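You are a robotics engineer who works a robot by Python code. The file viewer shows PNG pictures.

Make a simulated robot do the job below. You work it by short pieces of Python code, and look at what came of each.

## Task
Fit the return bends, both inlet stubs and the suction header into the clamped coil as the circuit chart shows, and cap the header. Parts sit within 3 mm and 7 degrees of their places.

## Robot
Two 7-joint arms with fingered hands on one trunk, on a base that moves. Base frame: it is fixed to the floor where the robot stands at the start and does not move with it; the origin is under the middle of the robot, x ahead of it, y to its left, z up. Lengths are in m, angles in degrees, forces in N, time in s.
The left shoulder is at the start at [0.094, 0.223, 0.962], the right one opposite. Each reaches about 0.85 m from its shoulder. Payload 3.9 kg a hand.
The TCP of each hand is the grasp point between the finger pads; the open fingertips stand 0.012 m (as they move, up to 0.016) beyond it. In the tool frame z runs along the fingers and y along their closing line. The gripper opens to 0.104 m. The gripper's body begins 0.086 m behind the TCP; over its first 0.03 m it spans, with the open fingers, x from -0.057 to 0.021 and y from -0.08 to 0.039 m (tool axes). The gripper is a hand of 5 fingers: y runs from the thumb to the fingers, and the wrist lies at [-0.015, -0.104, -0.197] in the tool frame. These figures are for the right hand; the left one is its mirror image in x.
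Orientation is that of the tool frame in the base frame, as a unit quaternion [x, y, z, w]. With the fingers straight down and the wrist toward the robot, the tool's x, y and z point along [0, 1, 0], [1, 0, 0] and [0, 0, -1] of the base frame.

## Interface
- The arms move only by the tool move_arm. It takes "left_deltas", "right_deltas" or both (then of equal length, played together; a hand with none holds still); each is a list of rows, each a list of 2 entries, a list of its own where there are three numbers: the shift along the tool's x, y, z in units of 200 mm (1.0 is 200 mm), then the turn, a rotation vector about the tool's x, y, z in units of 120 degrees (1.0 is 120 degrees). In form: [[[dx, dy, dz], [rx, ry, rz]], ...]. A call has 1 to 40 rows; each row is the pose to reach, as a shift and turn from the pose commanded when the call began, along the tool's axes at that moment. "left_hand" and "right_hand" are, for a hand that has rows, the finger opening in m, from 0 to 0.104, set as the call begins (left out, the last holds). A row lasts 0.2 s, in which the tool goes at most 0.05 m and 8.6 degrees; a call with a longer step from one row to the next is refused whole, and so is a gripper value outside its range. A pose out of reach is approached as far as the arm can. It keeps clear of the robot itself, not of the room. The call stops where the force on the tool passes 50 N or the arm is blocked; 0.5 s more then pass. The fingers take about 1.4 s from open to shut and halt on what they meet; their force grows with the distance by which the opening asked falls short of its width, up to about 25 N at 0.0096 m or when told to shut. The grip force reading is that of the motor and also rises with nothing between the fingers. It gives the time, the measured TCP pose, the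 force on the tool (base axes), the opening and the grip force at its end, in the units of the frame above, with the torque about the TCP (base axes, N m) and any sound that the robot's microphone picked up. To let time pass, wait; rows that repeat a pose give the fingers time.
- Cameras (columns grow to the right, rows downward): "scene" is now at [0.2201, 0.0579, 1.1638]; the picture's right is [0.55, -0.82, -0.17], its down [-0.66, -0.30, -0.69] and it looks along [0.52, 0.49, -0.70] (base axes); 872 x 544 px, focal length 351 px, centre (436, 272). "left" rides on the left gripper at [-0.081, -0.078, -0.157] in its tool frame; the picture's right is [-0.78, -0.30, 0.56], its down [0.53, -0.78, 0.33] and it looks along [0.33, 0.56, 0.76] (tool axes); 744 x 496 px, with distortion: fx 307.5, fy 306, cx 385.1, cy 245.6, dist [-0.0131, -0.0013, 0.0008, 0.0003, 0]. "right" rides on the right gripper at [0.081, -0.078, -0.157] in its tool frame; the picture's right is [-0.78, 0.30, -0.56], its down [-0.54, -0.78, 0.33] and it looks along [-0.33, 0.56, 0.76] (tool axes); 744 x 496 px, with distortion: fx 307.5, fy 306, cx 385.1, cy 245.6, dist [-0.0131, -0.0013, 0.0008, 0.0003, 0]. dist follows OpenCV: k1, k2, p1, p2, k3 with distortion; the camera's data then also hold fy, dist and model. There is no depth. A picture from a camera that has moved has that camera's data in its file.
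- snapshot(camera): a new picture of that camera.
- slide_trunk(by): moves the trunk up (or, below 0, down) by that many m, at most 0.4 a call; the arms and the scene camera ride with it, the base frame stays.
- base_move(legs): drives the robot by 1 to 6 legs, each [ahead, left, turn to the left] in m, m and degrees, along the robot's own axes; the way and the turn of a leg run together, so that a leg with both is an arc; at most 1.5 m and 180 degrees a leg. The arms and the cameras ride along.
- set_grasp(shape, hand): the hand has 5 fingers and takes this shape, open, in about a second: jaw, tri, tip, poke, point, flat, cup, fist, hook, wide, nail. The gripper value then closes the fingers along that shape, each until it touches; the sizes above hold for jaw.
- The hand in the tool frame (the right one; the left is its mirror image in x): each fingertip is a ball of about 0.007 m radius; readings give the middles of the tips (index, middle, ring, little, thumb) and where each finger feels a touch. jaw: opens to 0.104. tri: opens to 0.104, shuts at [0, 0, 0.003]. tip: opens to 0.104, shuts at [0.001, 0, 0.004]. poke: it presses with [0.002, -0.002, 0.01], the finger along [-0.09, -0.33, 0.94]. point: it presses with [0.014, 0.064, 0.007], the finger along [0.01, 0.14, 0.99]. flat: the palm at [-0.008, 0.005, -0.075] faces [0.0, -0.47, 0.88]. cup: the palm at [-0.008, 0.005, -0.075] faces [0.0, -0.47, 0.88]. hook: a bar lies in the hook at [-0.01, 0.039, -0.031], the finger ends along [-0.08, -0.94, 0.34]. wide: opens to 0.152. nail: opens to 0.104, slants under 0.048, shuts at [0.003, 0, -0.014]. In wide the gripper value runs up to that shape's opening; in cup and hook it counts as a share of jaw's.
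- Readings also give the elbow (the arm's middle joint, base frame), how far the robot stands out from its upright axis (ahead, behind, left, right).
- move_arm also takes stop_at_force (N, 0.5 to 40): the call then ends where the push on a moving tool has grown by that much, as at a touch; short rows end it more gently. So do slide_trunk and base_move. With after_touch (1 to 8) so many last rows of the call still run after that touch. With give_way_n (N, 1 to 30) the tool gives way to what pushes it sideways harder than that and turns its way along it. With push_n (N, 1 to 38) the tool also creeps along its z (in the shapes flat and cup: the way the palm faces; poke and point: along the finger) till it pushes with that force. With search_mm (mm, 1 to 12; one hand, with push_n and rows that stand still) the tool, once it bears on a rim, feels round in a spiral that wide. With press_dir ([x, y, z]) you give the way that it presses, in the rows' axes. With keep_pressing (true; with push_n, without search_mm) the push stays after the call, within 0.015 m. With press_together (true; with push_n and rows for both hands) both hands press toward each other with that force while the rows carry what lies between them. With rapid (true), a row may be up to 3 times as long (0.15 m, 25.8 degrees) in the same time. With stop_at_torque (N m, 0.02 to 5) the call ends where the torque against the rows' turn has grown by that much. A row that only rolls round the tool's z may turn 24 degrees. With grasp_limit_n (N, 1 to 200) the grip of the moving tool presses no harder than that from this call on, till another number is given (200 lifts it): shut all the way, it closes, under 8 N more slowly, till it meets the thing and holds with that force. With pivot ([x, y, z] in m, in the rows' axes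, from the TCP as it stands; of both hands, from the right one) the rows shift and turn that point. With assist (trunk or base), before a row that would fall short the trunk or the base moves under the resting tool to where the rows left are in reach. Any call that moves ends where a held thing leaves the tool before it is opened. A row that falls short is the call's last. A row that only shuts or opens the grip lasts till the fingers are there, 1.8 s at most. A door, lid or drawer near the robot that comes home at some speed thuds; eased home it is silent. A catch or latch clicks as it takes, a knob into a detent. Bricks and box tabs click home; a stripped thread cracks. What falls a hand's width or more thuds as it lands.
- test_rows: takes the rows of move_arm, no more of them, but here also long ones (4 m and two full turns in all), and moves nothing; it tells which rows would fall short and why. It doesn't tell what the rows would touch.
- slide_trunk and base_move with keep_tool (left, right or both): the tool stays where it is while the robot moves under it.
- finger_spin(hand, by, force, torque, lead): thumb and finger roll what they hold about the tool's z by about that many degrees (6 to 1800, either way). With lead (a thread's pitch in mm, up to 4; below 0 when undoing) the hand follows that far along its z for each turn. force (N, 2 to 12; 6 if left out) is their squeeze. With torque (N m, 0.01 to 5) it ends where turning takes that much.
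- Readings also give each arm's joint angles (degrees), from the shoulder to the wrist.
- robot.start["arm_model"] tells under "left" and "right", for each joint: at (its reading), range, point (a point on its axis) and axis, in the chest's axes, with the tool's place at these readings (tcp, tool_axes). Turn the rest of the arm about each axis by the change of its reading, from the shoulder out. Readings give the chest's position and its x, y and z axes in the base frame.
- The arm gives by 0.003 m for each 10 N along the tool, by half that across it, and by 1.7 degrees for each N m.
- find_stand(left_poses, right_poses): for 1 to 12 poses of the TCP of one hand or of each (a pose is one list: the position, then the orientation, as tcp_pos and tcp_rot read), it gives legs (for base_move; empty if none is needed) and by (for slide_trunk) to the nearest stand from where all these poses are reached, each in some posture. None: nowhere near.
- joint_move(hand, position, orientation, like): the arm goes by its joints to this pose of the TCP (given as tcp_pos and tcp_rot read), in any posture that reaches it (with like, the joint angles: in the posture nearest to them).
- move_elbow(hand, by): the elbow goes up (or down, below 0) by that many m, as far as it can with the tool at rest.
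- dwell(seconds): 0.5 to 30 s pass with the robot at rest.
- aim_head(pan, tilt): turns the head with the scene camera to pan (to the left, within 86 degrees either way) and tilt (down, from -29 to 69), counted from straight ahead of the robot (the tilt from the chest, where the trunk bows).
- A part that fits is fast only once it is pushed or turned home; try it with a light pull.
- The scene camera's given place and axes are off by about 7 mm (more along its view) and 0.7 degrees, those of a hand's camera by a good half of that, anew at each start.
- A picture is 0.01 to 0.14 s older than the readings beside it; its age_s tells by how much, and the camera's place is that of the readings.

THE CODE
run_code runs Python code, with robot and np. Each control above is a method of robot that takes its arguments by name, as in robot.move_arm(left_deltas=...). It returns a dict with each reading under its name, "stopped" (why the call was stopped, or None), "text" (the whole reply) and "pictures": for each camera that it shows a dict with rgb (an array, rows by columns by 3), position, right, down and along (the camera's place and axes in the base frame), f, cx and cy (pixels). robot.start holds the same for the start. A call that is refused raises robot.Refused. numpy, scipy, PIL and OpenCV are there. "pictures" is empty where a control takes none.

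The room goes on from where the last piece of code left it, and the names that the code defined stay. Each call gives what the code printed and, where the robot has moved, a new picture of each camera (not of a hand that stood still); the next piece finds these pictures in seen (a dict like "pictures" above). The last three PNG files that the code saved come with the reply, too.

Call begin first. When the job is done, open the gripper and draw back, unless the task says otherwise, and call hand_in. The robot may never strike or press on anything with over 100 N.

Request:
begin()

```text
The code runs in /workdir/runs/start0.
time_s: 0.0
left_tcp_pos: [0.304, 0.358, 1.1118]
left_tcp_rot: [0.707, 0.707, 0.001, 0.0]
left_force: [0.2, -0.3, 0.3]
left_torque: [0.0, -0.01, 0.03]
left_gripper_width: 0.1037
left_grip_force: 0.1
left_shape: jaw
left_fingertips: [[-0.006, 0.0578, 0.0027], [0.0114, 0.0593, 0.0037], [0.0271, 0.0601, -0.0013], [0.0425, 0.0565, -0.0199], [0.0003, -0.0587, 0.0022]]
left_joint angles: [54.8, 124.1, 17.5, 110.2, 128.0, -92.8, 26.3]
left_elbow: [-0.0077, 0.4895, 1.1236]
right_tcp_pos: [0.4336, 0.0469, 1.1899]
right_tcp_rot: [0.708, 0.706, 0.0, 0.0]
right_force: [0.3, 0.6, 0.1]
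right_torque: [0.0, 0.01, -0.01]
right_gripper_width: 0.1039
right_grip_force: 0.0
right_shape: jaw
right_fingertips: [[0.0057, 0.0585, 0.0025], [-0.0115, 0.0586, 0.0039], [-0.0287, 0.059, 0.0], [-0.0429, 0.057, -0.0188], [0.0002, -0.0585, 0.0019]]
right_joint angles: [155.7, 2.2, -68.4, 66.7, -87.6, 114.6, -112.7]
right_elbow: [0.3072, -0.2147, 1.2137]
trunk travel left (down, up): [-0.1, 0.291]
robot x, y, heading: [0.0034, -0.0031, -0.1]
stands out: [0.511, 0.447, 0.572, 0.29]
chest position: [0.0568, 0.0011, 0.972]
chest axes: [[0.9551, -0.0006, -0.2963], [0.0, 1.0, -0.0019], [0.2963, 0.0019, 0.9551]]
head pan, tilt: [35.0, 30.9]
at 0 s; pictures: scene, right, left
```

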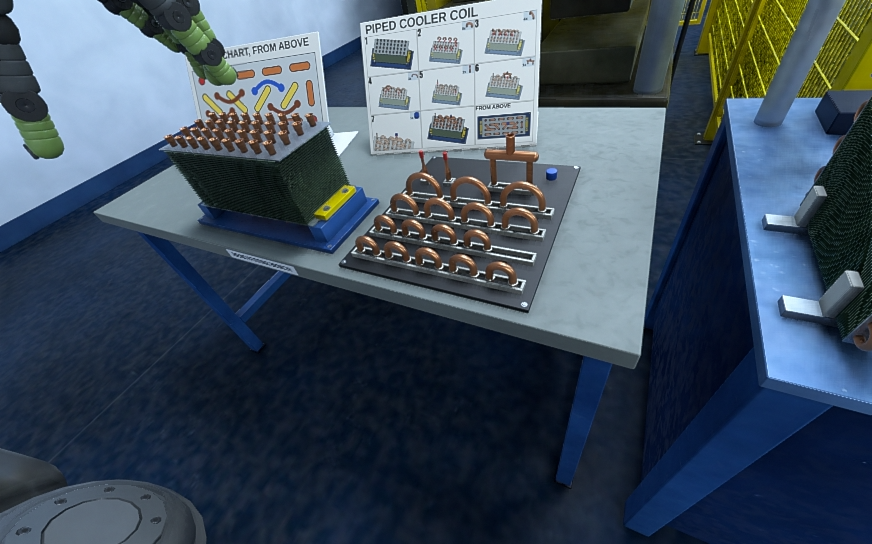

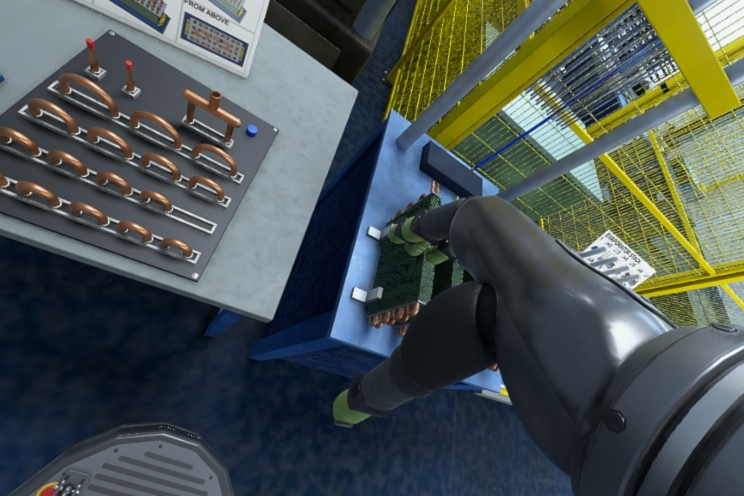

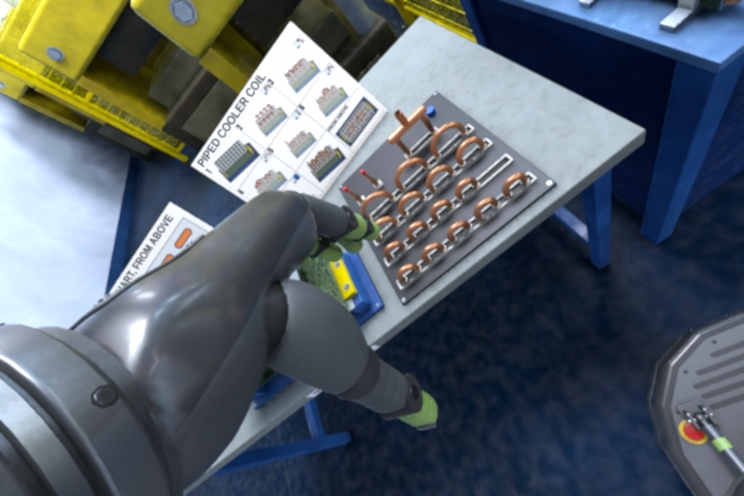

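```python
import numpy as np, cv2, json
from PIL import Image
s=robot.start
print({k:(v if k not in('pictures','text') else None) for k,v in s.items()})
for c,p in s['pictures'].items():
    print(c,{k:v for k,v in p.items() if k!='rgb'})
im=s['pictures']['scene']['rgb']
Image.fromarray(im[0:320,130:600]).resize((1880,1280),Image.LANCZOS).save('a.png')
```

```text
{'stopped': None, 'text': None, 'time_s': 0.0, 'left_tcp_pos': [0.304, 0.358, 1.1118], 'left_tcp_rot': [0.707, 0.707, 0.001, 0.0], 'left_force': [0.2, -0.3, 0.3], 'left_torque': [0.0, -0.01, 0.03], 'left_gripper_width': 0.1037, 'left_grip_force': 0.1, 'left_shape': 'jaw', 'left_fingertips': [[-0.006, 0.0578, 0.0027], [0.0114, 0.0593, 0.0037], [0.0271, 0.0601, -0.0013], [0.0425, 0.0565, -0.0199], [0.0003, -0.0587, 0.0022]], 'left_joint angles': [54.8, 124.1, 17.5, 110.2, 128.0, -92.8, 26.3], 'left_elbow': [-0.0077, 0.4895, 1.1236], 'right_tcp_pos': [0.4336, 0.0469, 1.1899], 'right_tcp_rot': [0.708, 0.706, 0.0, 0.0], 'right_force': [0.3, 0.6, 0.1], 'right_torque': [0.0, 0.01, -0.01], 'right_gripper_width': 0.1039, 'right_grip_force': 0.0, 'right_shape': 'jaw', 'right_fingertips': [[0.0057, 0.0585, 0.0025], [-0.0115, 0.0586, 0.0039], [-0.0287, 0.059, 0.0], [-0.0429, 0.057, -0.0188], [0.0002, -0.0585, 0.0019]], 'right_joint angles': [155.7, 2.2, -68.4, 66.7, -87.6, 114.6, -112.7], 'right_elbow': [0.3072, -0.2147, 1.2137], 'trunk travel left (down, up)': [-0.1, 0.291], 'robot x, y, heading': [0.0034, -0.0031, -0.1], 'stands out': [0.511, 0.447, 0.572, 0.29], 'chest position': [0.0568, 0.0011, 0.972], 'chest axes': [[0.9551, -0.0006, -0.2963], [0.0, 1.0, -0.0019], [0.2963, 0.0019, 0.9551]], 'head pan, tilt': [35.0, 30.9], 'pictures': None, 'arm_model': {'left': {'at': [54.8, 124.14, 17.46, 110.21, 128.01, -92.8, 26.35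], 'range': [[-66.0, 170.0], [-23.0, 147.0], [-147.0, 147.0], [2.0, 144.0], [-164.0, 164.0], [-115.0, 115.0], [-172.0, 172.0]], 'point': [[0.0388, 0.1517, 0.0007], [0.0388, 0.2212, 0.0008], [-0.0064, 0.3024, 0.0327], [-0.1048, 0.4886, 0.1256], [-0.0642, 0.4599, 0.211], [0.0352, 0.3684, 0.366], [0.0799, 0.3686, 0.3339]], 'axis': [[0.0006, -1.0, -0.0019], [0.5756, -0.0012, 0.8177], [0.4594, -0.8268, -0.3246], [0.818, 0.5362, -0.2082], [-0.4836, 0.445, -0.7537], [-0.2583, -0.8953, -0.3629], [-0.8117, -0.0026, 0.5841]], 'slides': [False, False, False, False, False, False, False], 'tcp': [0.1935, 0.3541, 0.2086], 'tool_axes': [[-0.0011, 1.0, 0.003], [0.955, 0.0001, 0.2967], [0.2967, 0.0032, -0.955]]}, 'right': {'at': [155.68, 2.17, -68.39, 66.66, -87.57, 114.59, -112.74], 'range': [[-66.0, 170.0], [-23.0, 147.0], [-147.0, 147.0], [2.0, 144.0], [-164.0, 164.0], [-115.0, 115.0], [-172.0, 172.0]], 'point': [[0.039, -0.1554, 0.0001], [0.039, -0.2249, 0.0], [0.0794, -0.2288, 0.0895], [0.1671, -0.2192, 0.3021], [0.1644, -0.1463, 0.3687], [0.137, 0.0258, 0.4779], [0.1816, 0.026, 0.4457]], 'axis': [[0.0006, -1.0, -0.0019], [0.9117, 0.0013, -0.4109], [0.4107, -0.0393, 0.9109], [-0.8531, -0.3693, 0.3687], [-0.1329, 0.837, 0.5309], [-0.5404, 0.3878, -0.7467], [0.8108, 0.0028, -0.5853]], 'slides': [False, False, False, False, False, False, False], 'tcp': [0.2951, 0.0415, 0.3203], 'tool_axes': [[-0.0015, 1.0, 0.0028], [0.9554, 0.0006, 0.2953], [0.2953, 0.0031, -0.9554]]}}}
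scene {'position': array([0.2201, 0.0579, 1.1638]), 'right': array([ 0.5476, -0.8196, -0.1683]), 'down': array([-0.6565, -0.2962, -0.6938]), 'along': array([ 0.5188,  0.4904, -0.7003]), 'f': 351.2, 'cx': 436.0, 'cy': 272.0, 'age_s': 0.042}
right {'position': array([0.3565, 0.127 , 1.3469]), 'right': array([ 0.2973, -0.7753,  0.5572]), 'down': array([-0.7764, -0.536 , -0.3314]), 'along': array([ 0.5556, -0.3341, -0.7613]), 'f': 307.5, 'cx': 385.1, 'cy': 245.6, 'fy': 306.0, 'dist': array([-0.0131, -0.0013,  0.0008,  0.0003,  0.    ]), 'model': 'radial', 'age_s': 0.032}
left {'position': array([0.2269, 0.2787, 1.2692]), 'right': array([-0.2972, -0.7765, -0.5557]), 'down': array([-0.7765,  0.5352, -0.3327]), 'along': array([ 0.5557,  0.3325, -0.7619]), 'f': 307.5, 'cx': 385.1, 'cy': 245.6, 'fy': 306.0, 'dist': array([-0.0131, -0.0013,  0.0008,  0.0003,  0.    ]), 'model': 'radial', 'age_s': 0.044}
at 0 s; pictures: a.png
```

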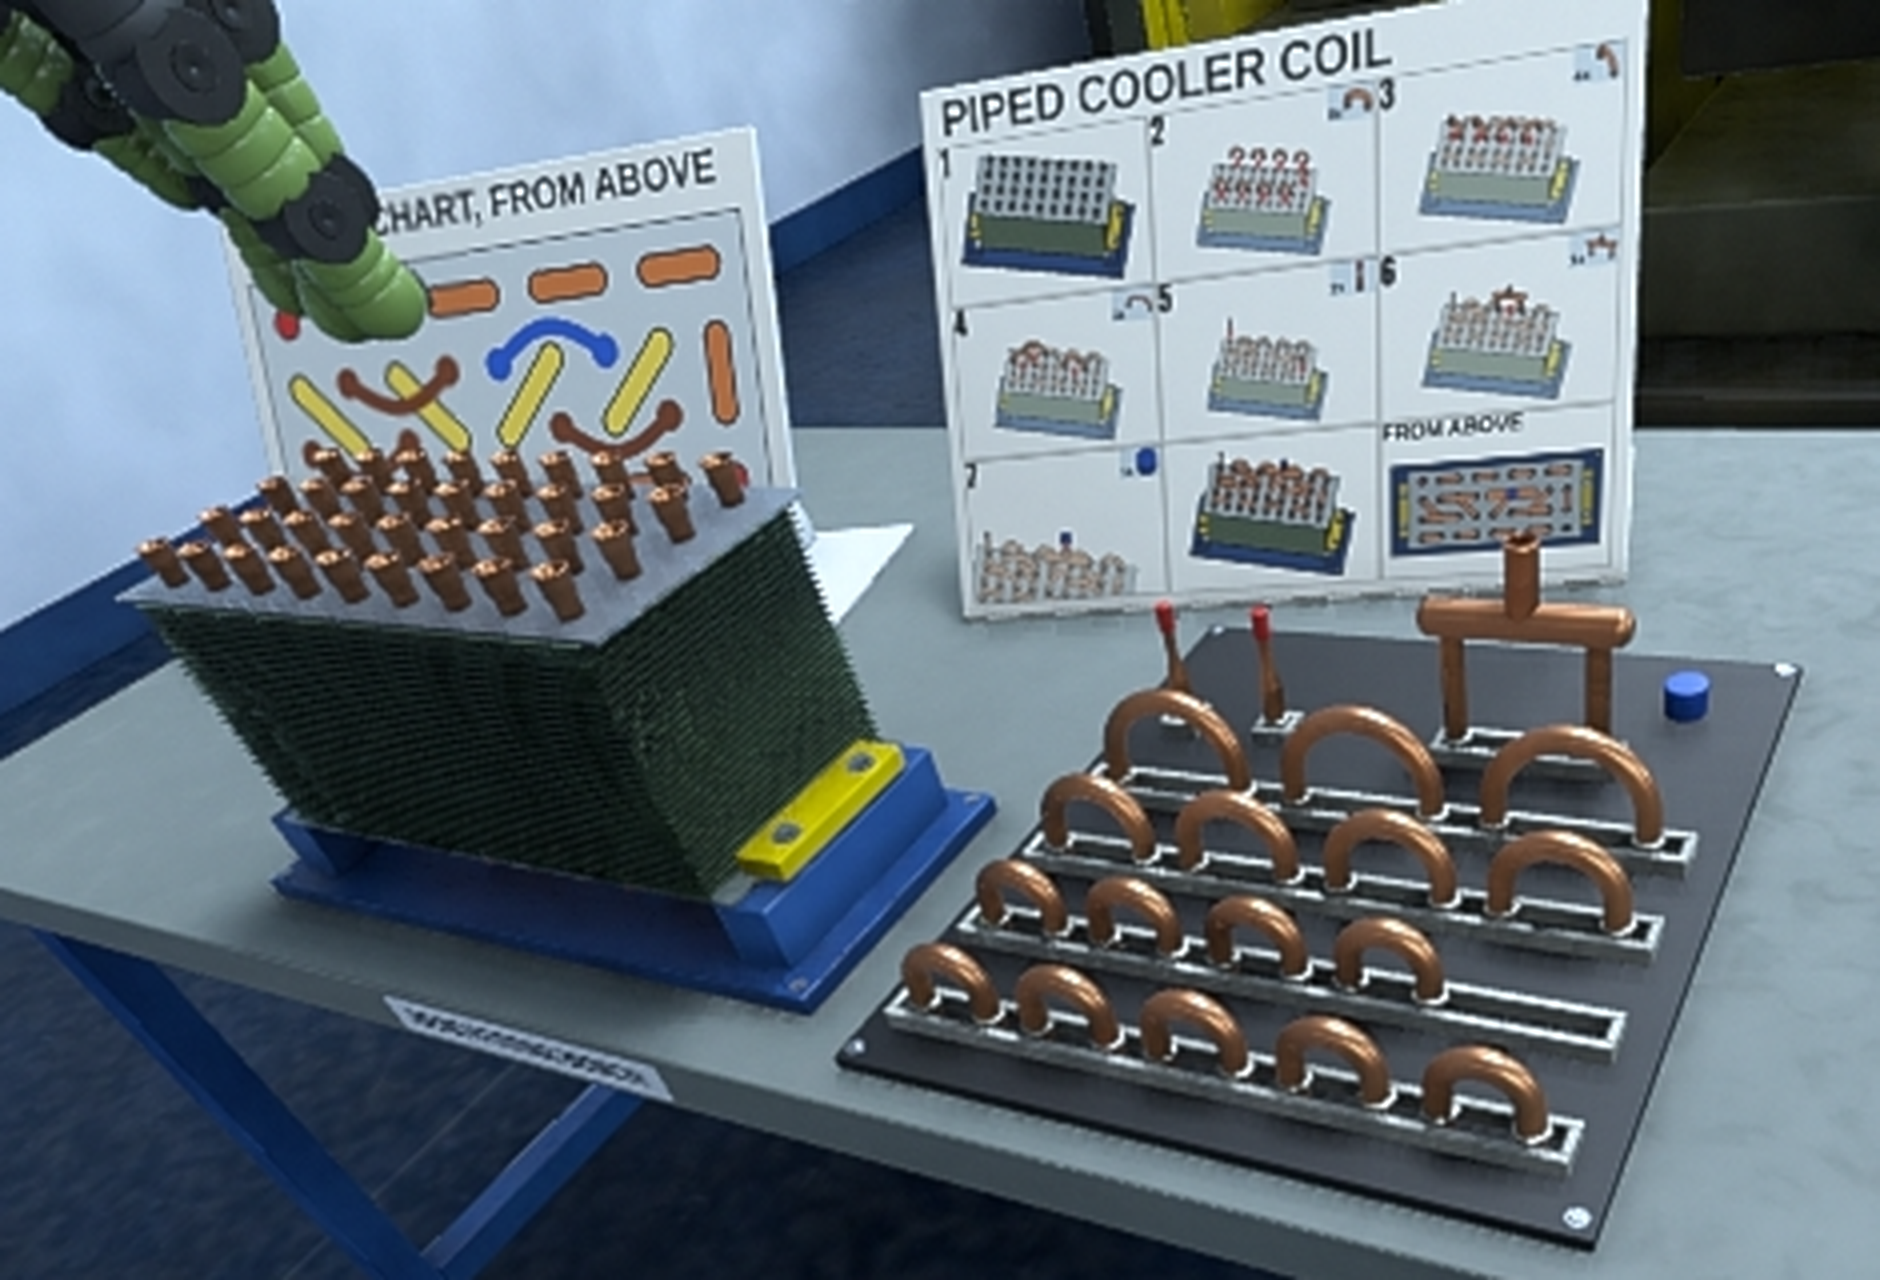

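```python
from scipy.spatial.transform import Rotation as Rot
from scipy.optimize import least_squares
import pickle, time
def Kd(p):
    K=np.array([[p['f'],0,p['cx']],[0,p.get('fy',p['f']),p['cy']],[0,0,1.]])
    return K,np.array(p.get('dist',np.zeros(5)),float)
def camR(p):
    M=np.array([p['right'],p['down'],p['along']]).T
    u,_,vt=np.linalg.svd(M); return u@vt
def ray(p,uv):
    K,d=Kd(p)
    n=cv2.undistortPoints(np.array(uv,float).reshape(-1,1,2),K,d).reshape(-1,2)
    v=np.c_[n,np.ones(len(n))]@camR(p).T
    v/=np.linalg.norm(v,axis=1)[:,None]
    return np.array(p['position']),(v[0] if np.ndim(uv)==1 else v)
def proj(p,X):
    K,d=Kd(p); X2=np.atleast_2d(np.array(X,float))
    c=(X2-p['position'])@camR(p)
    uv=cv2.projectPoints(c.reshape(-1,1,3),np.zeros(3),np.zeros(3),K,d)[0].reshape(-1,2)
    return uv[0] if np.ndim(X)==1 else uv
def tri(obs):
    A=np.zeros((3,3));b=np.zeros(3)
    for p,uv in obs:
        o,v=ray(p,uv);M=np.eye(3)-np.outer(v,v);A+=M;b+=M@o
    X=np.linalg.solve(A,b)
    return X,[np.round(proj(p,X)-uv,1) for p,uv in obs]
def onz(p,uv,z):
    o,v=ray(p,uv)
    if np.ndim(uv)==1: return o+v*(z-o[2])/v[2]
    return o+v*((z-o[2])/v[:,2])[:,None]
def crop(p,x0,y0,x1,y1,k=4,fn='a.png',pts=None,grid=False):
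    im=p['rgb'] if isinstance(p,dict) else p
    x0,y0,x1,y1=[int(round(a)) for a in (x0,y0,x1,y1)]
    c=Image.fromarray(im).crop((x0,y0,x1,y1)).resize(((x1-x0)*k,(y1-y0)*k),Image.BICUBIC)
    c=np.array(c)
    if pts is not None:
        for q in np.atleast_2d(pts):
            cv2.drawMarker(c,(int(round((q[0]-x0+.5)*k-.5)),int(round((q[1]-y0+.5)*k-.5))),(0,255,0),cv2.MARKER_CROSS,8,1)
    if fn: Image.fromarray(c).save(fn)
    return c
np.set_printoptions(precision=4,suppress=True,linewidth=160)
P=s['pictures']
for n,o in dict(trayFR=[(524,304),(196,275),(549,183)],trayBR=[(576,167),(276,129),(434,94)],cap=[(551,172),(252,129),(430,109)],tableFR=[(640,355),(272,319),(645,130)],tableBR=[(665,108),(357,91),(419,17)]).items():
    print(n,tri(list(zip([P['scene'],P['right'],P['left']],o))))
print(tri([(P['scene'],(344,262)),(P['left'],(404,300))]))
```

```text
trayFR (array([0.5058, 0.1794, 0.775 ]), [array([1.5, 1.8]), array([-3.1, -1.7]), array([ 1.2, -1.7])])
trayBR (array([0.8765, 0.2338, 0.7697]), [array([0.7, 0.2]), array([-1.3, -1.9]), array([ 1.4, -0.2])])
cap (array([0.8191, 0.2631, 0.788 ]), [array([ 1.1, -0.6]), array([-1. , -1.3]), array([1. , 0.6])])
tableFR (array([0.5007, 0.0326, 0.7654]), [array([1.7, 2. ]), array([-2., -1.]), array([ 0.6, -1.7])])
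tableBR (array([1.202 , 0.1372, 0.7608]), [array([-0.4, -0.3]), array([ 0.3, -1.4]), array([1.6, 0.6])])
(array([0.463 , 0.5012, 0.7681]), [array([-0.7,  0.8]), array([-0.3, -1. ])])
at 0 s; pictures: none, as the robot has not moved
```

```python
ims=[]
for pan,tilt in [(80,45),(45,65),(0,65),(-60,50)]:
    r=robot.aim_head(pan=pan,tilt=tilt)
    print(r['text'][:100],list(r['pictures']))
    p=r['pictures'].get('scene') or robot.snapshot(camera='scene')['pictures']['scene']
    ims.append(p)
Image.fromarray(np.vstack([np.hstack([ims[0]['rgb'],ims[1]['rgb']]),np.hstack([ims[2]['rgb'],ims[3]['rgb']])])).save('a.png')
r=robot.aim_head(pan=55,tilt=25)
print(r['text'])
```

```text
time_s: 1.5
left_tcp_pos: [0.303, 0.3591, 1.1121]
left_tcp_rot: [0.707, 0.707, 0.0, 0.0]
left_force: []
time_s: 2.9
left_tcp_pos: [0.303, 0.3591, 1.1121]
left_tcp_rot: [0.707, 0.707, 0.0, 0.0]
left_force: []
time_s: 4.5
left_tcp_pos: [0.3041, 0.3581, 1.1122]
left_tcp_rot: [0.707, 0.707, 0.0, 0.0]
left_force []
time_s: 6.2
left_tcp_pos: [0.304, 0.3581, 1.1122]
left_tcp_rot: [0.707, 0.707, 0.0, 0.0]
left_force: []
time_s: 8.5
left_tcp_pos: [0.3041, 0.358, 1.1122]
left_tcp_rot: [0.707, 0.707, 0.0, 0.0]
left_force: [-0.3, -1.0, 0.1]
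left_torque: [0.0, -0.01, -0.01]
left_gripper_width: 0.1037
left_grip_force: 0.1
left_shape: jaw
left_fingertips: [[-0.006, 0.0578, 0.0027], [0.0114, 0.0593, 0.0037], [0.0271, 0.0601, -0.0013], [0.0425, 0.0565, -0.0199], [0.0003, -0.0587, 0.0022]]
left_joint angles: [54.7, 124.2, 17.5, 110.1, 128.1, -92.8, 26.3]
left_elbow: [-0.0051, 0.4917, 1.1234]
right_tcp_pos: [0.4336, 0.0456, 1.1909]
right_tcp_rot: [0.708, 0.706, -0.002, 0.0]
right_force: [-0.4, 0.2, -0.6]
right_torque: [0.02, 0.01, 0.01]
right_gripper_width: 0.1039
right_grip_force: 0.1
right_shape: jaw
right_fingertips: [[0.0057, 0.0585, 0.0025], [-0.0115, 0.0586, 0.0039], [-0.0287, 0.059, 0.0], [-0.0429, 0.057, -0.0188], [0.0002, -0.0585, 0.0019]]
right_joint angles: [155.7, 2.1, -68.4, 66.5, -87.6, 114.6, -112.8]
right_elbow: [0.306, -0.2163, 1.2116]
trunk travel left (down, up): [-0.1, 0.291]
robot x, y, heading: [0.0034, -0.0031, -0.1]
stands out: [0.511, 0.447, 0.572, 0.29]
chest position: [0.0568, 0.0011, 0.972]
chest axes: [[0.9551, -0.0006, -0.2963], [0.0, 1.0, -0.0019], [0.2963, 0.0019, 0.9551]]
head pan, tilt: [55.0, 24.9]
at 8 s; pictures: scene, a.png
```

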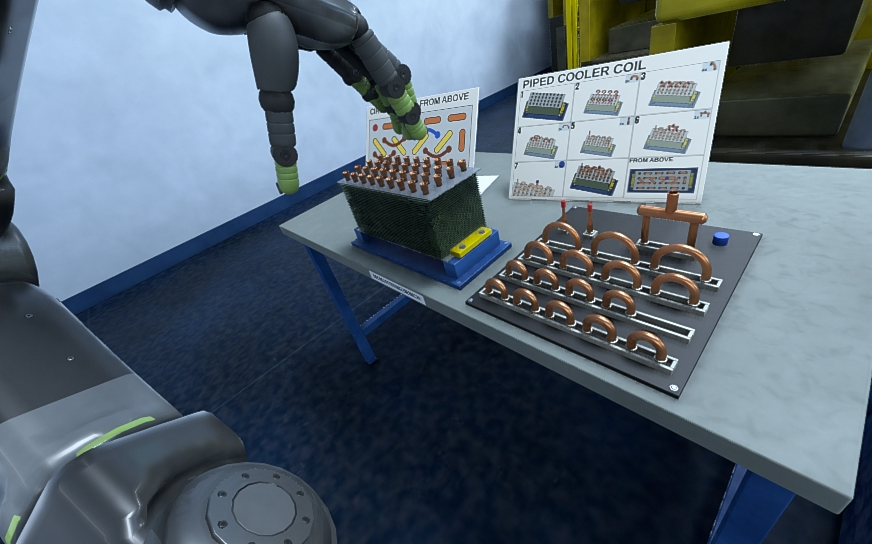

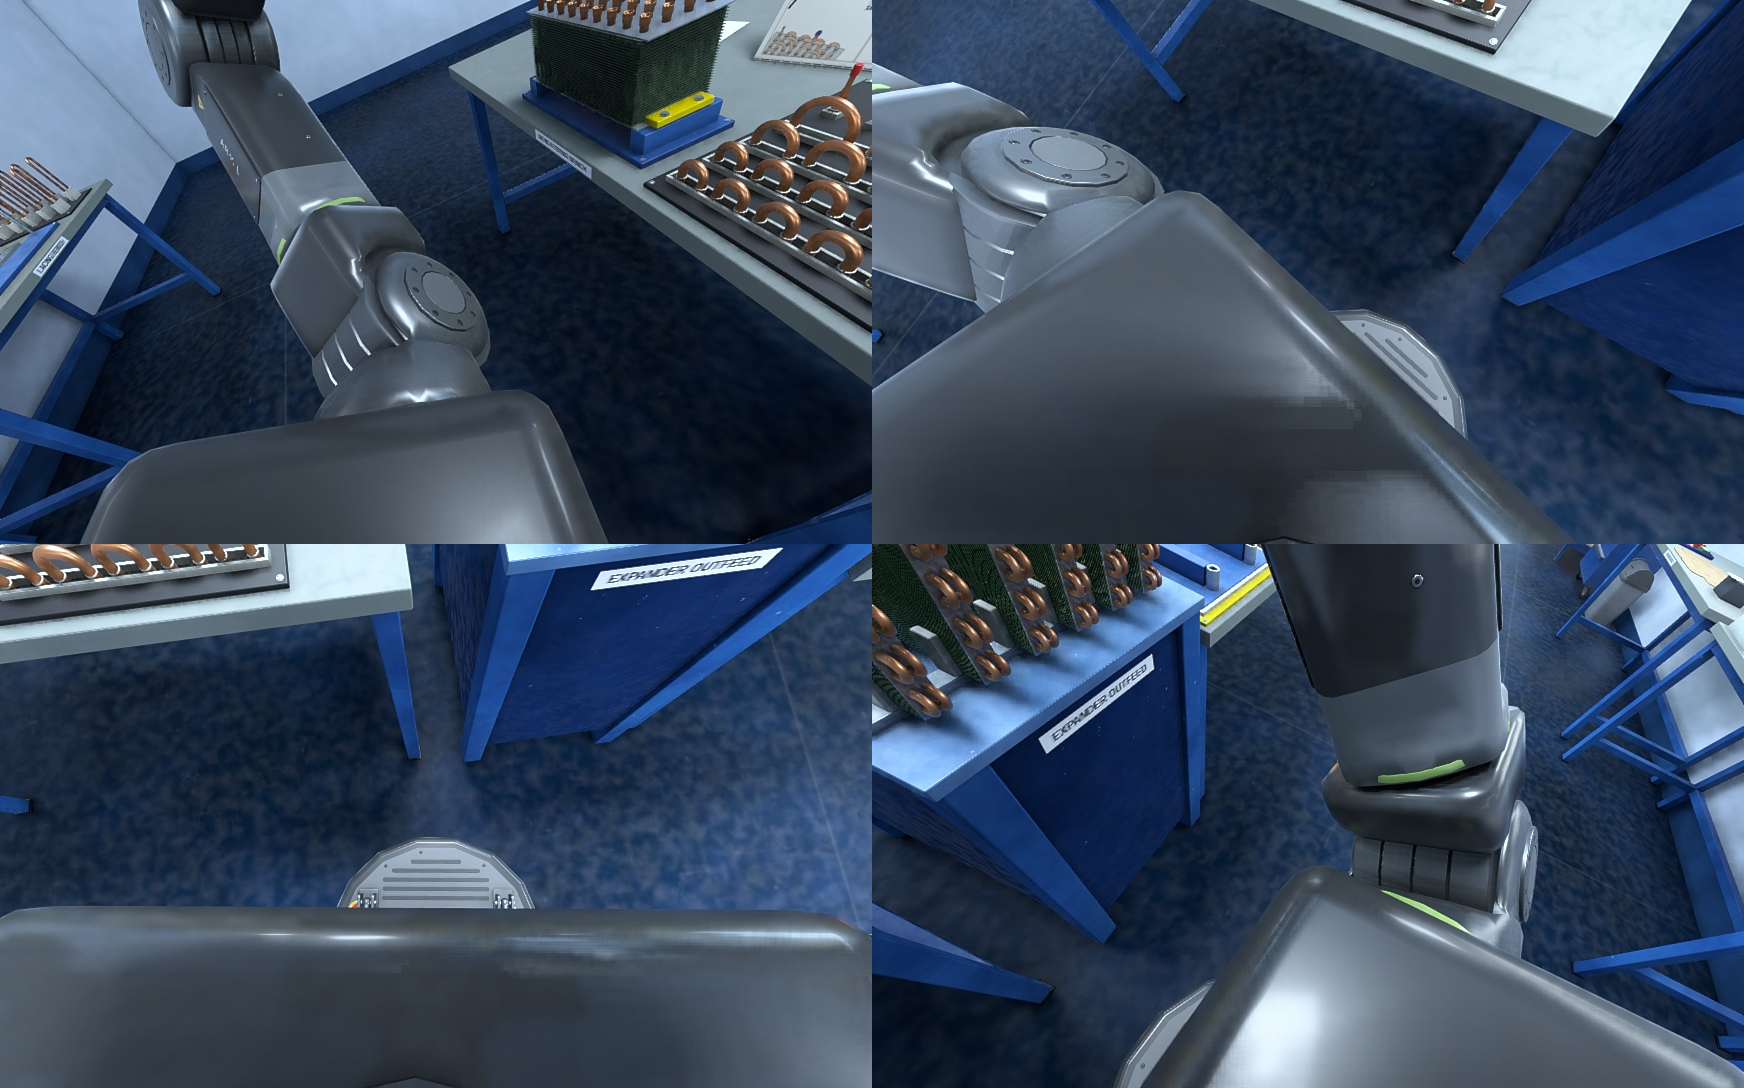

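```python
print('rear table foot',onz(ims[0],(218,292),0),'rear table corner',onz(ims[0],(110,182),0.8),onz(ims[0],(0,275),0.8))
print('work table FL foot',onz(ims[0],(503,232),0),'FL corner',onz(ims[0],(450,68),0.765))
print('work table FR foot',onz(ims[2],(414,757-544),0),'blue foot',onz(ims[2],(470,760-544),0),'base front',onz(ims[2],(436,838-544),0.25))
print('rear right foot',onz(ims[3],(1577-872,968-544),0),onz(ims[3],(1565-872,762-544),0))
p=seen['scene']
for uv in [(462,286),(511,245),(352,243),(468,301),(679,393),(761,234),(510,199),(697,203),(847,503),(281,226)]: print(uv,onz(p,uv,0.768))
```

```text
rear table foot [-1.2693  1.6499  0.    ] rear table corner [-0.9931  1.4323  0.8   ] [-1.1297  1.0066  0.8   ]
work table FL foot [0.3593 1.3272 0.    ] FL corner [0.3029 1.3149 0.765 ]
work table FR foot [0.5418 0.0732 0.    ] blue foot [ 0.5318 -0.1115  0.    ] base front [0.2558 0.0008 0.25  ]
rear right foot [-0.9051 -0.9536  0.    ] [-0.7296 -2.1649  0.    ]
(462, 286) [0.4799 0.5496 0.768 ]
(511, 245) [0.6358 0.57   0.768 ]
(352, 243) [0.4161 0.9459 0.768 ]
(468, 301) [0.4585 0.5064 0.768 ]
(679, 393) [0.5078 0.1772 0.768 ]
(761, 234) [0.8835 0.2314 0.768 ]
(510, 199) [0.797  0.7284 0.768 ]
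(697, 203) [0.9475 0.3562 0.768 ]
(847, 503) [0.4919 0.0364 0.768 ]
(281, 226) [0.3107 1.3205 0.768 ]
at 8 s; pictures: none, as the robot has not moved
```

```python
def brief(r,h='right'):
    print('t',r['time_s'],'stop',r['stopped'],'pos',r[h+'_tcp_pos'],'rot',r[h+'_tcp_rot'],'F',r[h+'_force'],'T',r[h+'_torque'],'w',r[h+'_gripper_width'],'gf',r[h+'_grip_force'])
r=robot.slide_trunk(by=0.15); brief(r); print(r['chest position'],r['chest axes'],r['trunk travel left (down, up)'])
th=np.radians(8.2)
U=np.array([np.cos(th),np.sin(th),0]);V=np.array([-np.sin(th),np.cos(th),0])
tgt=0.05*U+0.65*V
r=robot.base_move(legs=[[0,0,8.3]]); print(r['robot x, y, heading'],r['stopped'])
r=robot.base_move(legs=[[0,0.65,0],[0.05,0,0]]); print(r['robot x, y, heading'],r['stopped'],tgt)
r=robot.aim_head(pan=0,tilt=30)
print(r['text'])
```

```text
t 10.9 stop None pos [0.4353, 0.0455, 1.3393] rot [0.707, 0.707, 0.0, 0.0] F [0.3, -0.5, -0.1] T [-0.02, -0.02, 0.02] w 0.1039 gf 0.1
[-0.0082, 0.0022, 1.1336] [[0.9972, -0.0002, -0.0749], [0.0, 1.0, -0.0021], [0.0749, 0.0021, 0.9972]] [-0.25, 0.141]
[0.0002, 0.0027, 8.3] None
[-0.0435, 0.654, 8.5] None [-0.0432  0.6505  0.    ]
time_s: 19.7
left_tcp_pos: [0.1993, 1.0521, 1.2625]
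left_tcp_rot: [0.652, 0.758, 0.002, -0.001]
left_force: [-0.7, 0.6, 0.0]
left_torque: [0.0, -0.02, -0.01]
left_gripper_width: 0.1037
left_grip_force: 0.1
left_shape: jaw
left_fingertips: [[-0.006, 0.0578, 0.0027], [0.0114, 0.0593, 0.0037], [0.0271, 0.0601, -0.0013], [0.0425, 0.0565, -0.0199], [0.0003, -0.0587, 0.0022]]
left_joint angles: [29.1, 122.4, 21.7, 109.3, 121.8, -86.0, 27.6]
left_elbow: [-0.1524, 1.1379, 1.3023]
right_tcp_pos: [0.3742, 0.7638, 1.34]
right_tcp_rot: [0.651, 0.759, 0.001, -0.001]
right_force: [0.0, 0.5, 0.0]
right_torque: [-0.02, 0.06, 0.01]
right_gripper_width: 0.1035
right_grip_force: 0.1
right_shape: jaw
right_fingertips: [[0.0057, 0.0585, 0.0025], [-0.0115, 0.0586, 0.0039], [-0.0287, 0.059, 0.0], [-0.0429, 0.057, -0.0188], [0.0002, -0.0585, 0.0019]]
right_joint angles: [140.2, 1.7, -75.3, 61.0, -89.2, 107.1, -119.4]
right_elbow: [0.2383, 0.4814, 1.3676]
trunk travel left (down, up): [-0.249, 0.143]
robot x, y, heading: [-0.0438, 0.6539, 8.5]
stands out: [0.509, 0.395, 0.578, 0.285]
chest position: [-0.0555, 0.6534, 1.1332]
chest axes: [[0.986, 0.1494, -0.0744], [-0.1499, 0.9887, -0.002], [0.0732, 0.0131, 0.9972]]
head pan, tilt: [0.1, 30.0]
at 20 s; pictures: scene, right, left
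```

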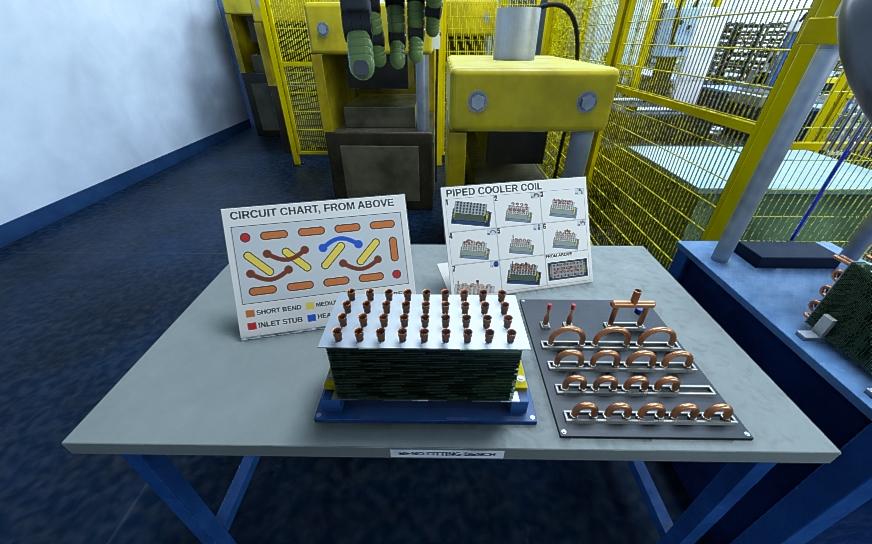

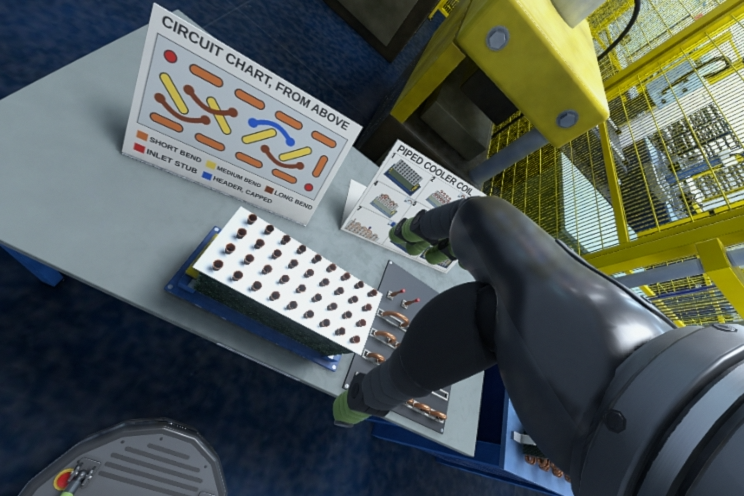

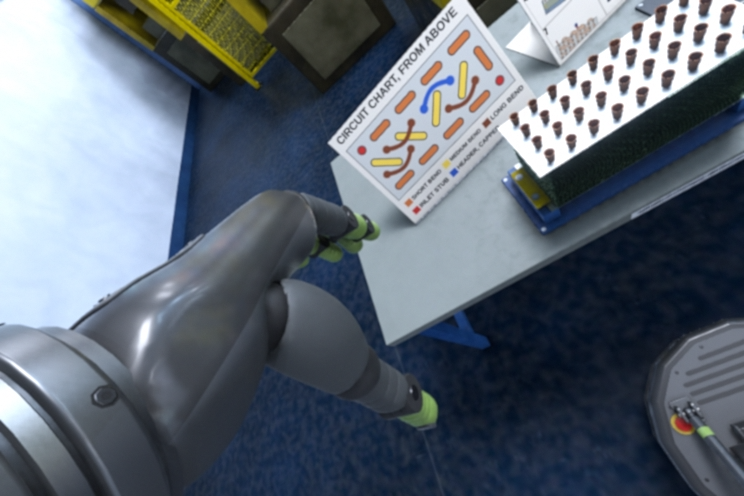

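```python
S1={k:dict(v) for k,v in seen.items()}
def rect(p,quad,W,H,fn='a.png'):
    Hm=cv2.getPerspectiveTransform(np.float32(quad),np.float32([[0,0],[W,0],[W,H],[0,H]]))
    o=cv2.warpPerspective(p['rgb'],Hm,(W,H),flags=cv2.INTER_CUBIC)
    if fn: Image.fromarray(o).save(fn)
    return o
rect(S1['right'],[(155,3),(362,125),(307,226),(122,152)],1400,1000,'a.png')
crop(S1['scene'],210,170,600,350,5,'b.png');
```

```text
at 20 s; pictures: a.png, b.png
```

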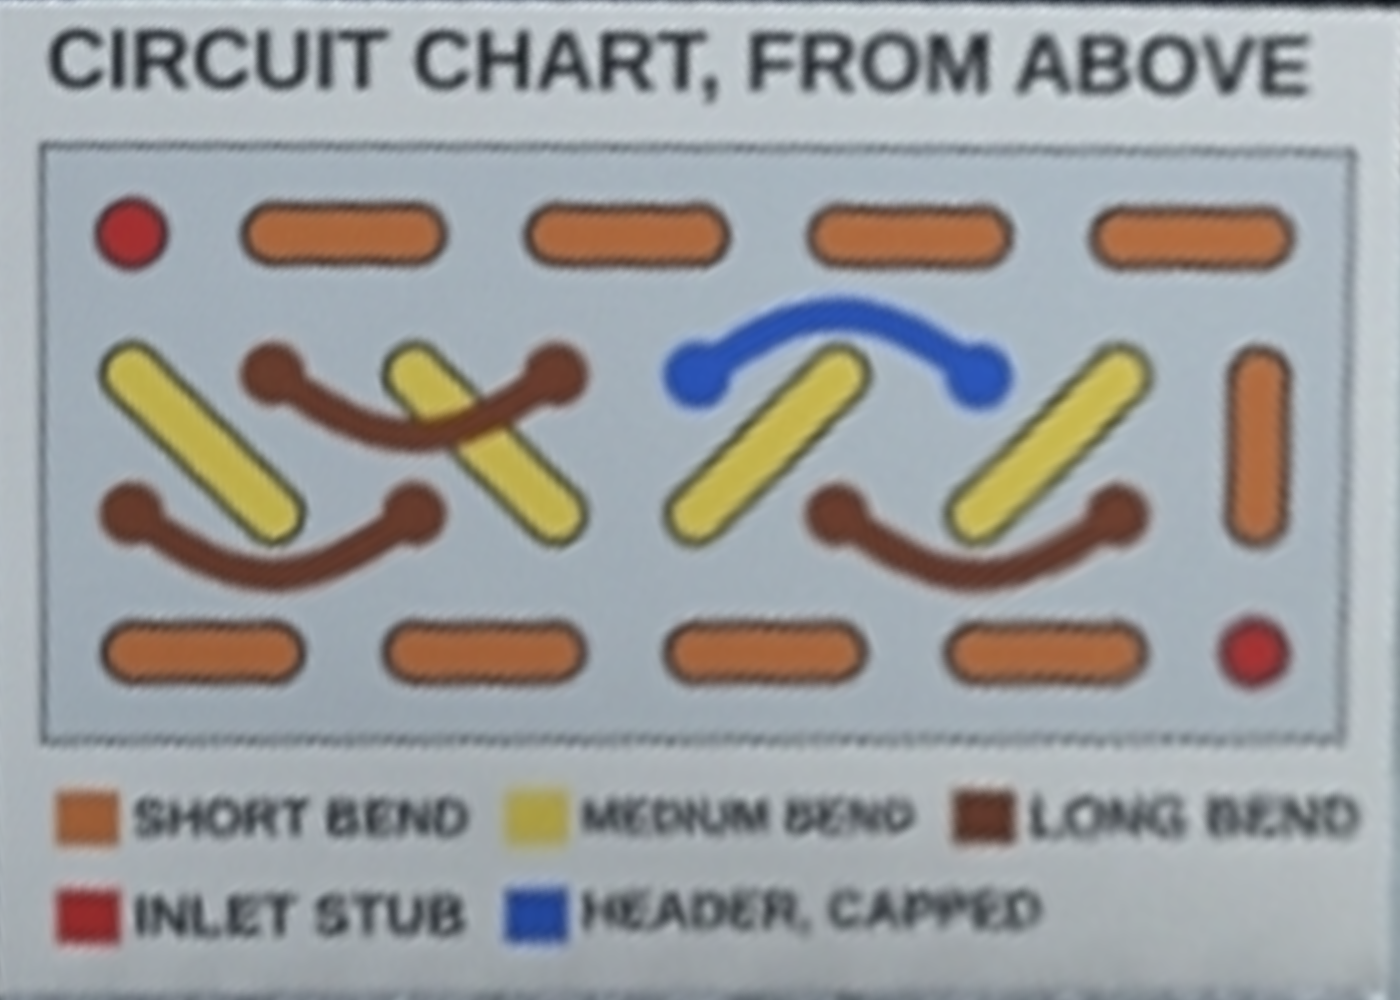

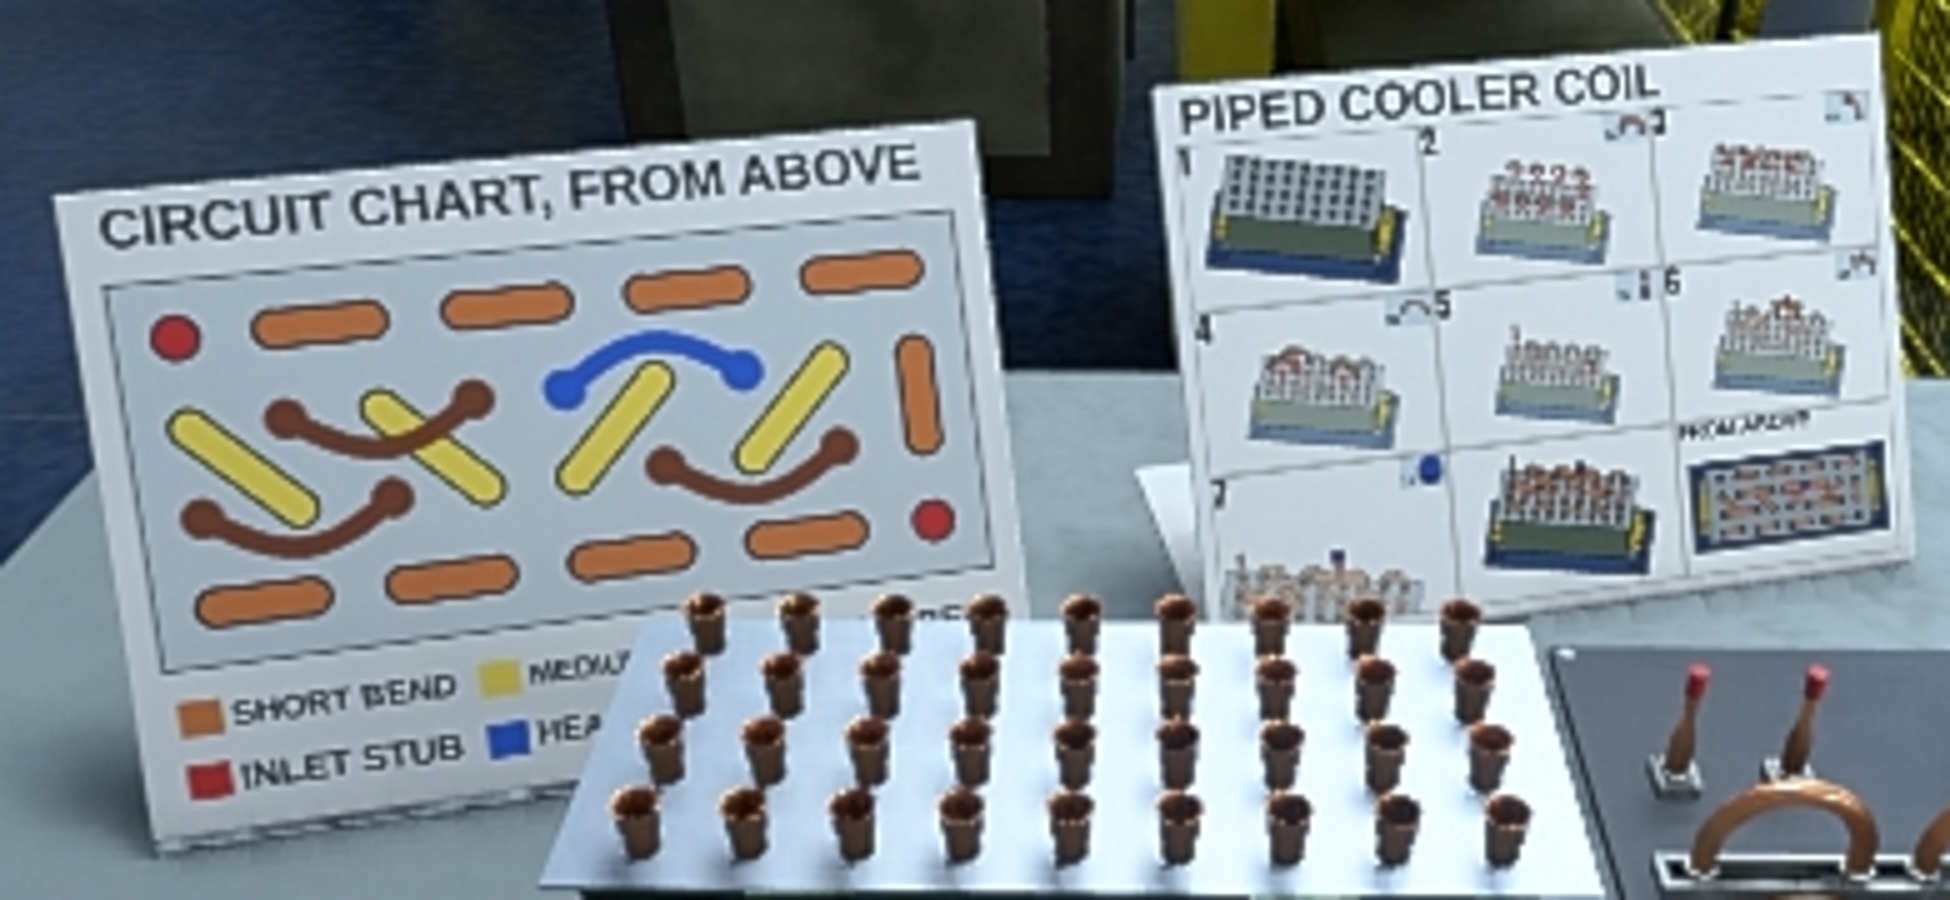

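```python
def W(X): X=np.array(X); return np.stack([X@U,X@V,X[...,2]],-1)
def B(w): w=np.array(w,float); return w[...,0:1]*U+w[...,1:2]*V+w[...,2:3]*np.array([0,0,1.])
crop(S1['right'],180,190,440,400,6,'a.png');crop(S1['scene'],300,270,780,450,4,'b.png');
sc=lambda x,y:(210+(x+.5)/5-.5,170+(y+.5)/5-.5)
X,e=tri([(S1['scene'],sc(633,803)),(S1['right'],(217,264)),(S1['left'],(549,153))]);print(W(X),e)
X,e=tri([(S1['scene'],sc(705,607)),(S1['right'],(253,217)),(S1['left'],(514,116))]);print(W(X),e)
z=X[2]
for q in [(633,803),(705,607),(1508,808),(1460,612)]: print(W(onz(S1['scene'],sc(*q),z)))
for q in [(584,403),(721,406),(574,375),(666,377),(567,351),(678,352),(565,327),(655,329),(549,305),(573,305),(637,291)]: print(q,W(onz(S1['scene'],q,0.81)))
```

```text
[0.5698 0.8161 0.971 ] [array([-0.9,  2. ]), array([-0.4, -0.8]), array([ 0.7, -2.2])]
[0.6752 0.8154 0.9684] [array([-0.4,  1.2]), array([-0.4, -0.6]), array([ 0.4, -1.4])]
[0.577  0.8168 0.9684]
[0.6786 0.8155 0.9684]
[0.5778 0.5412 0.9684]
[0.6788 0.5416 0.9684]
(584, 403) [0.5616 0.3946 0.81  ]
(721, 406) [0.558  0.1535 0.81  ]
(574, 375) [0.6237 0.3929 0.81  ]
(666, 377) [0.6208 0.2173 0.81  ]
(567, 351) [0.6857 0.3879 0.81  ]
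(678, 352) [0.6854 0.1584 0.81  ]
(565, 327) [0.7579 0.3709 0.81  ]
(655, 329) [0.7536 0.1715 0.81  ]
(549, 305) [0.8348 0.387  0.81  ]
(573, 305) [0.8355 0.3287 0.81  ]
(637, 291) [0.8935 0.1469 0.81  ]
at 20 s; pictures: a.png, b.png
```

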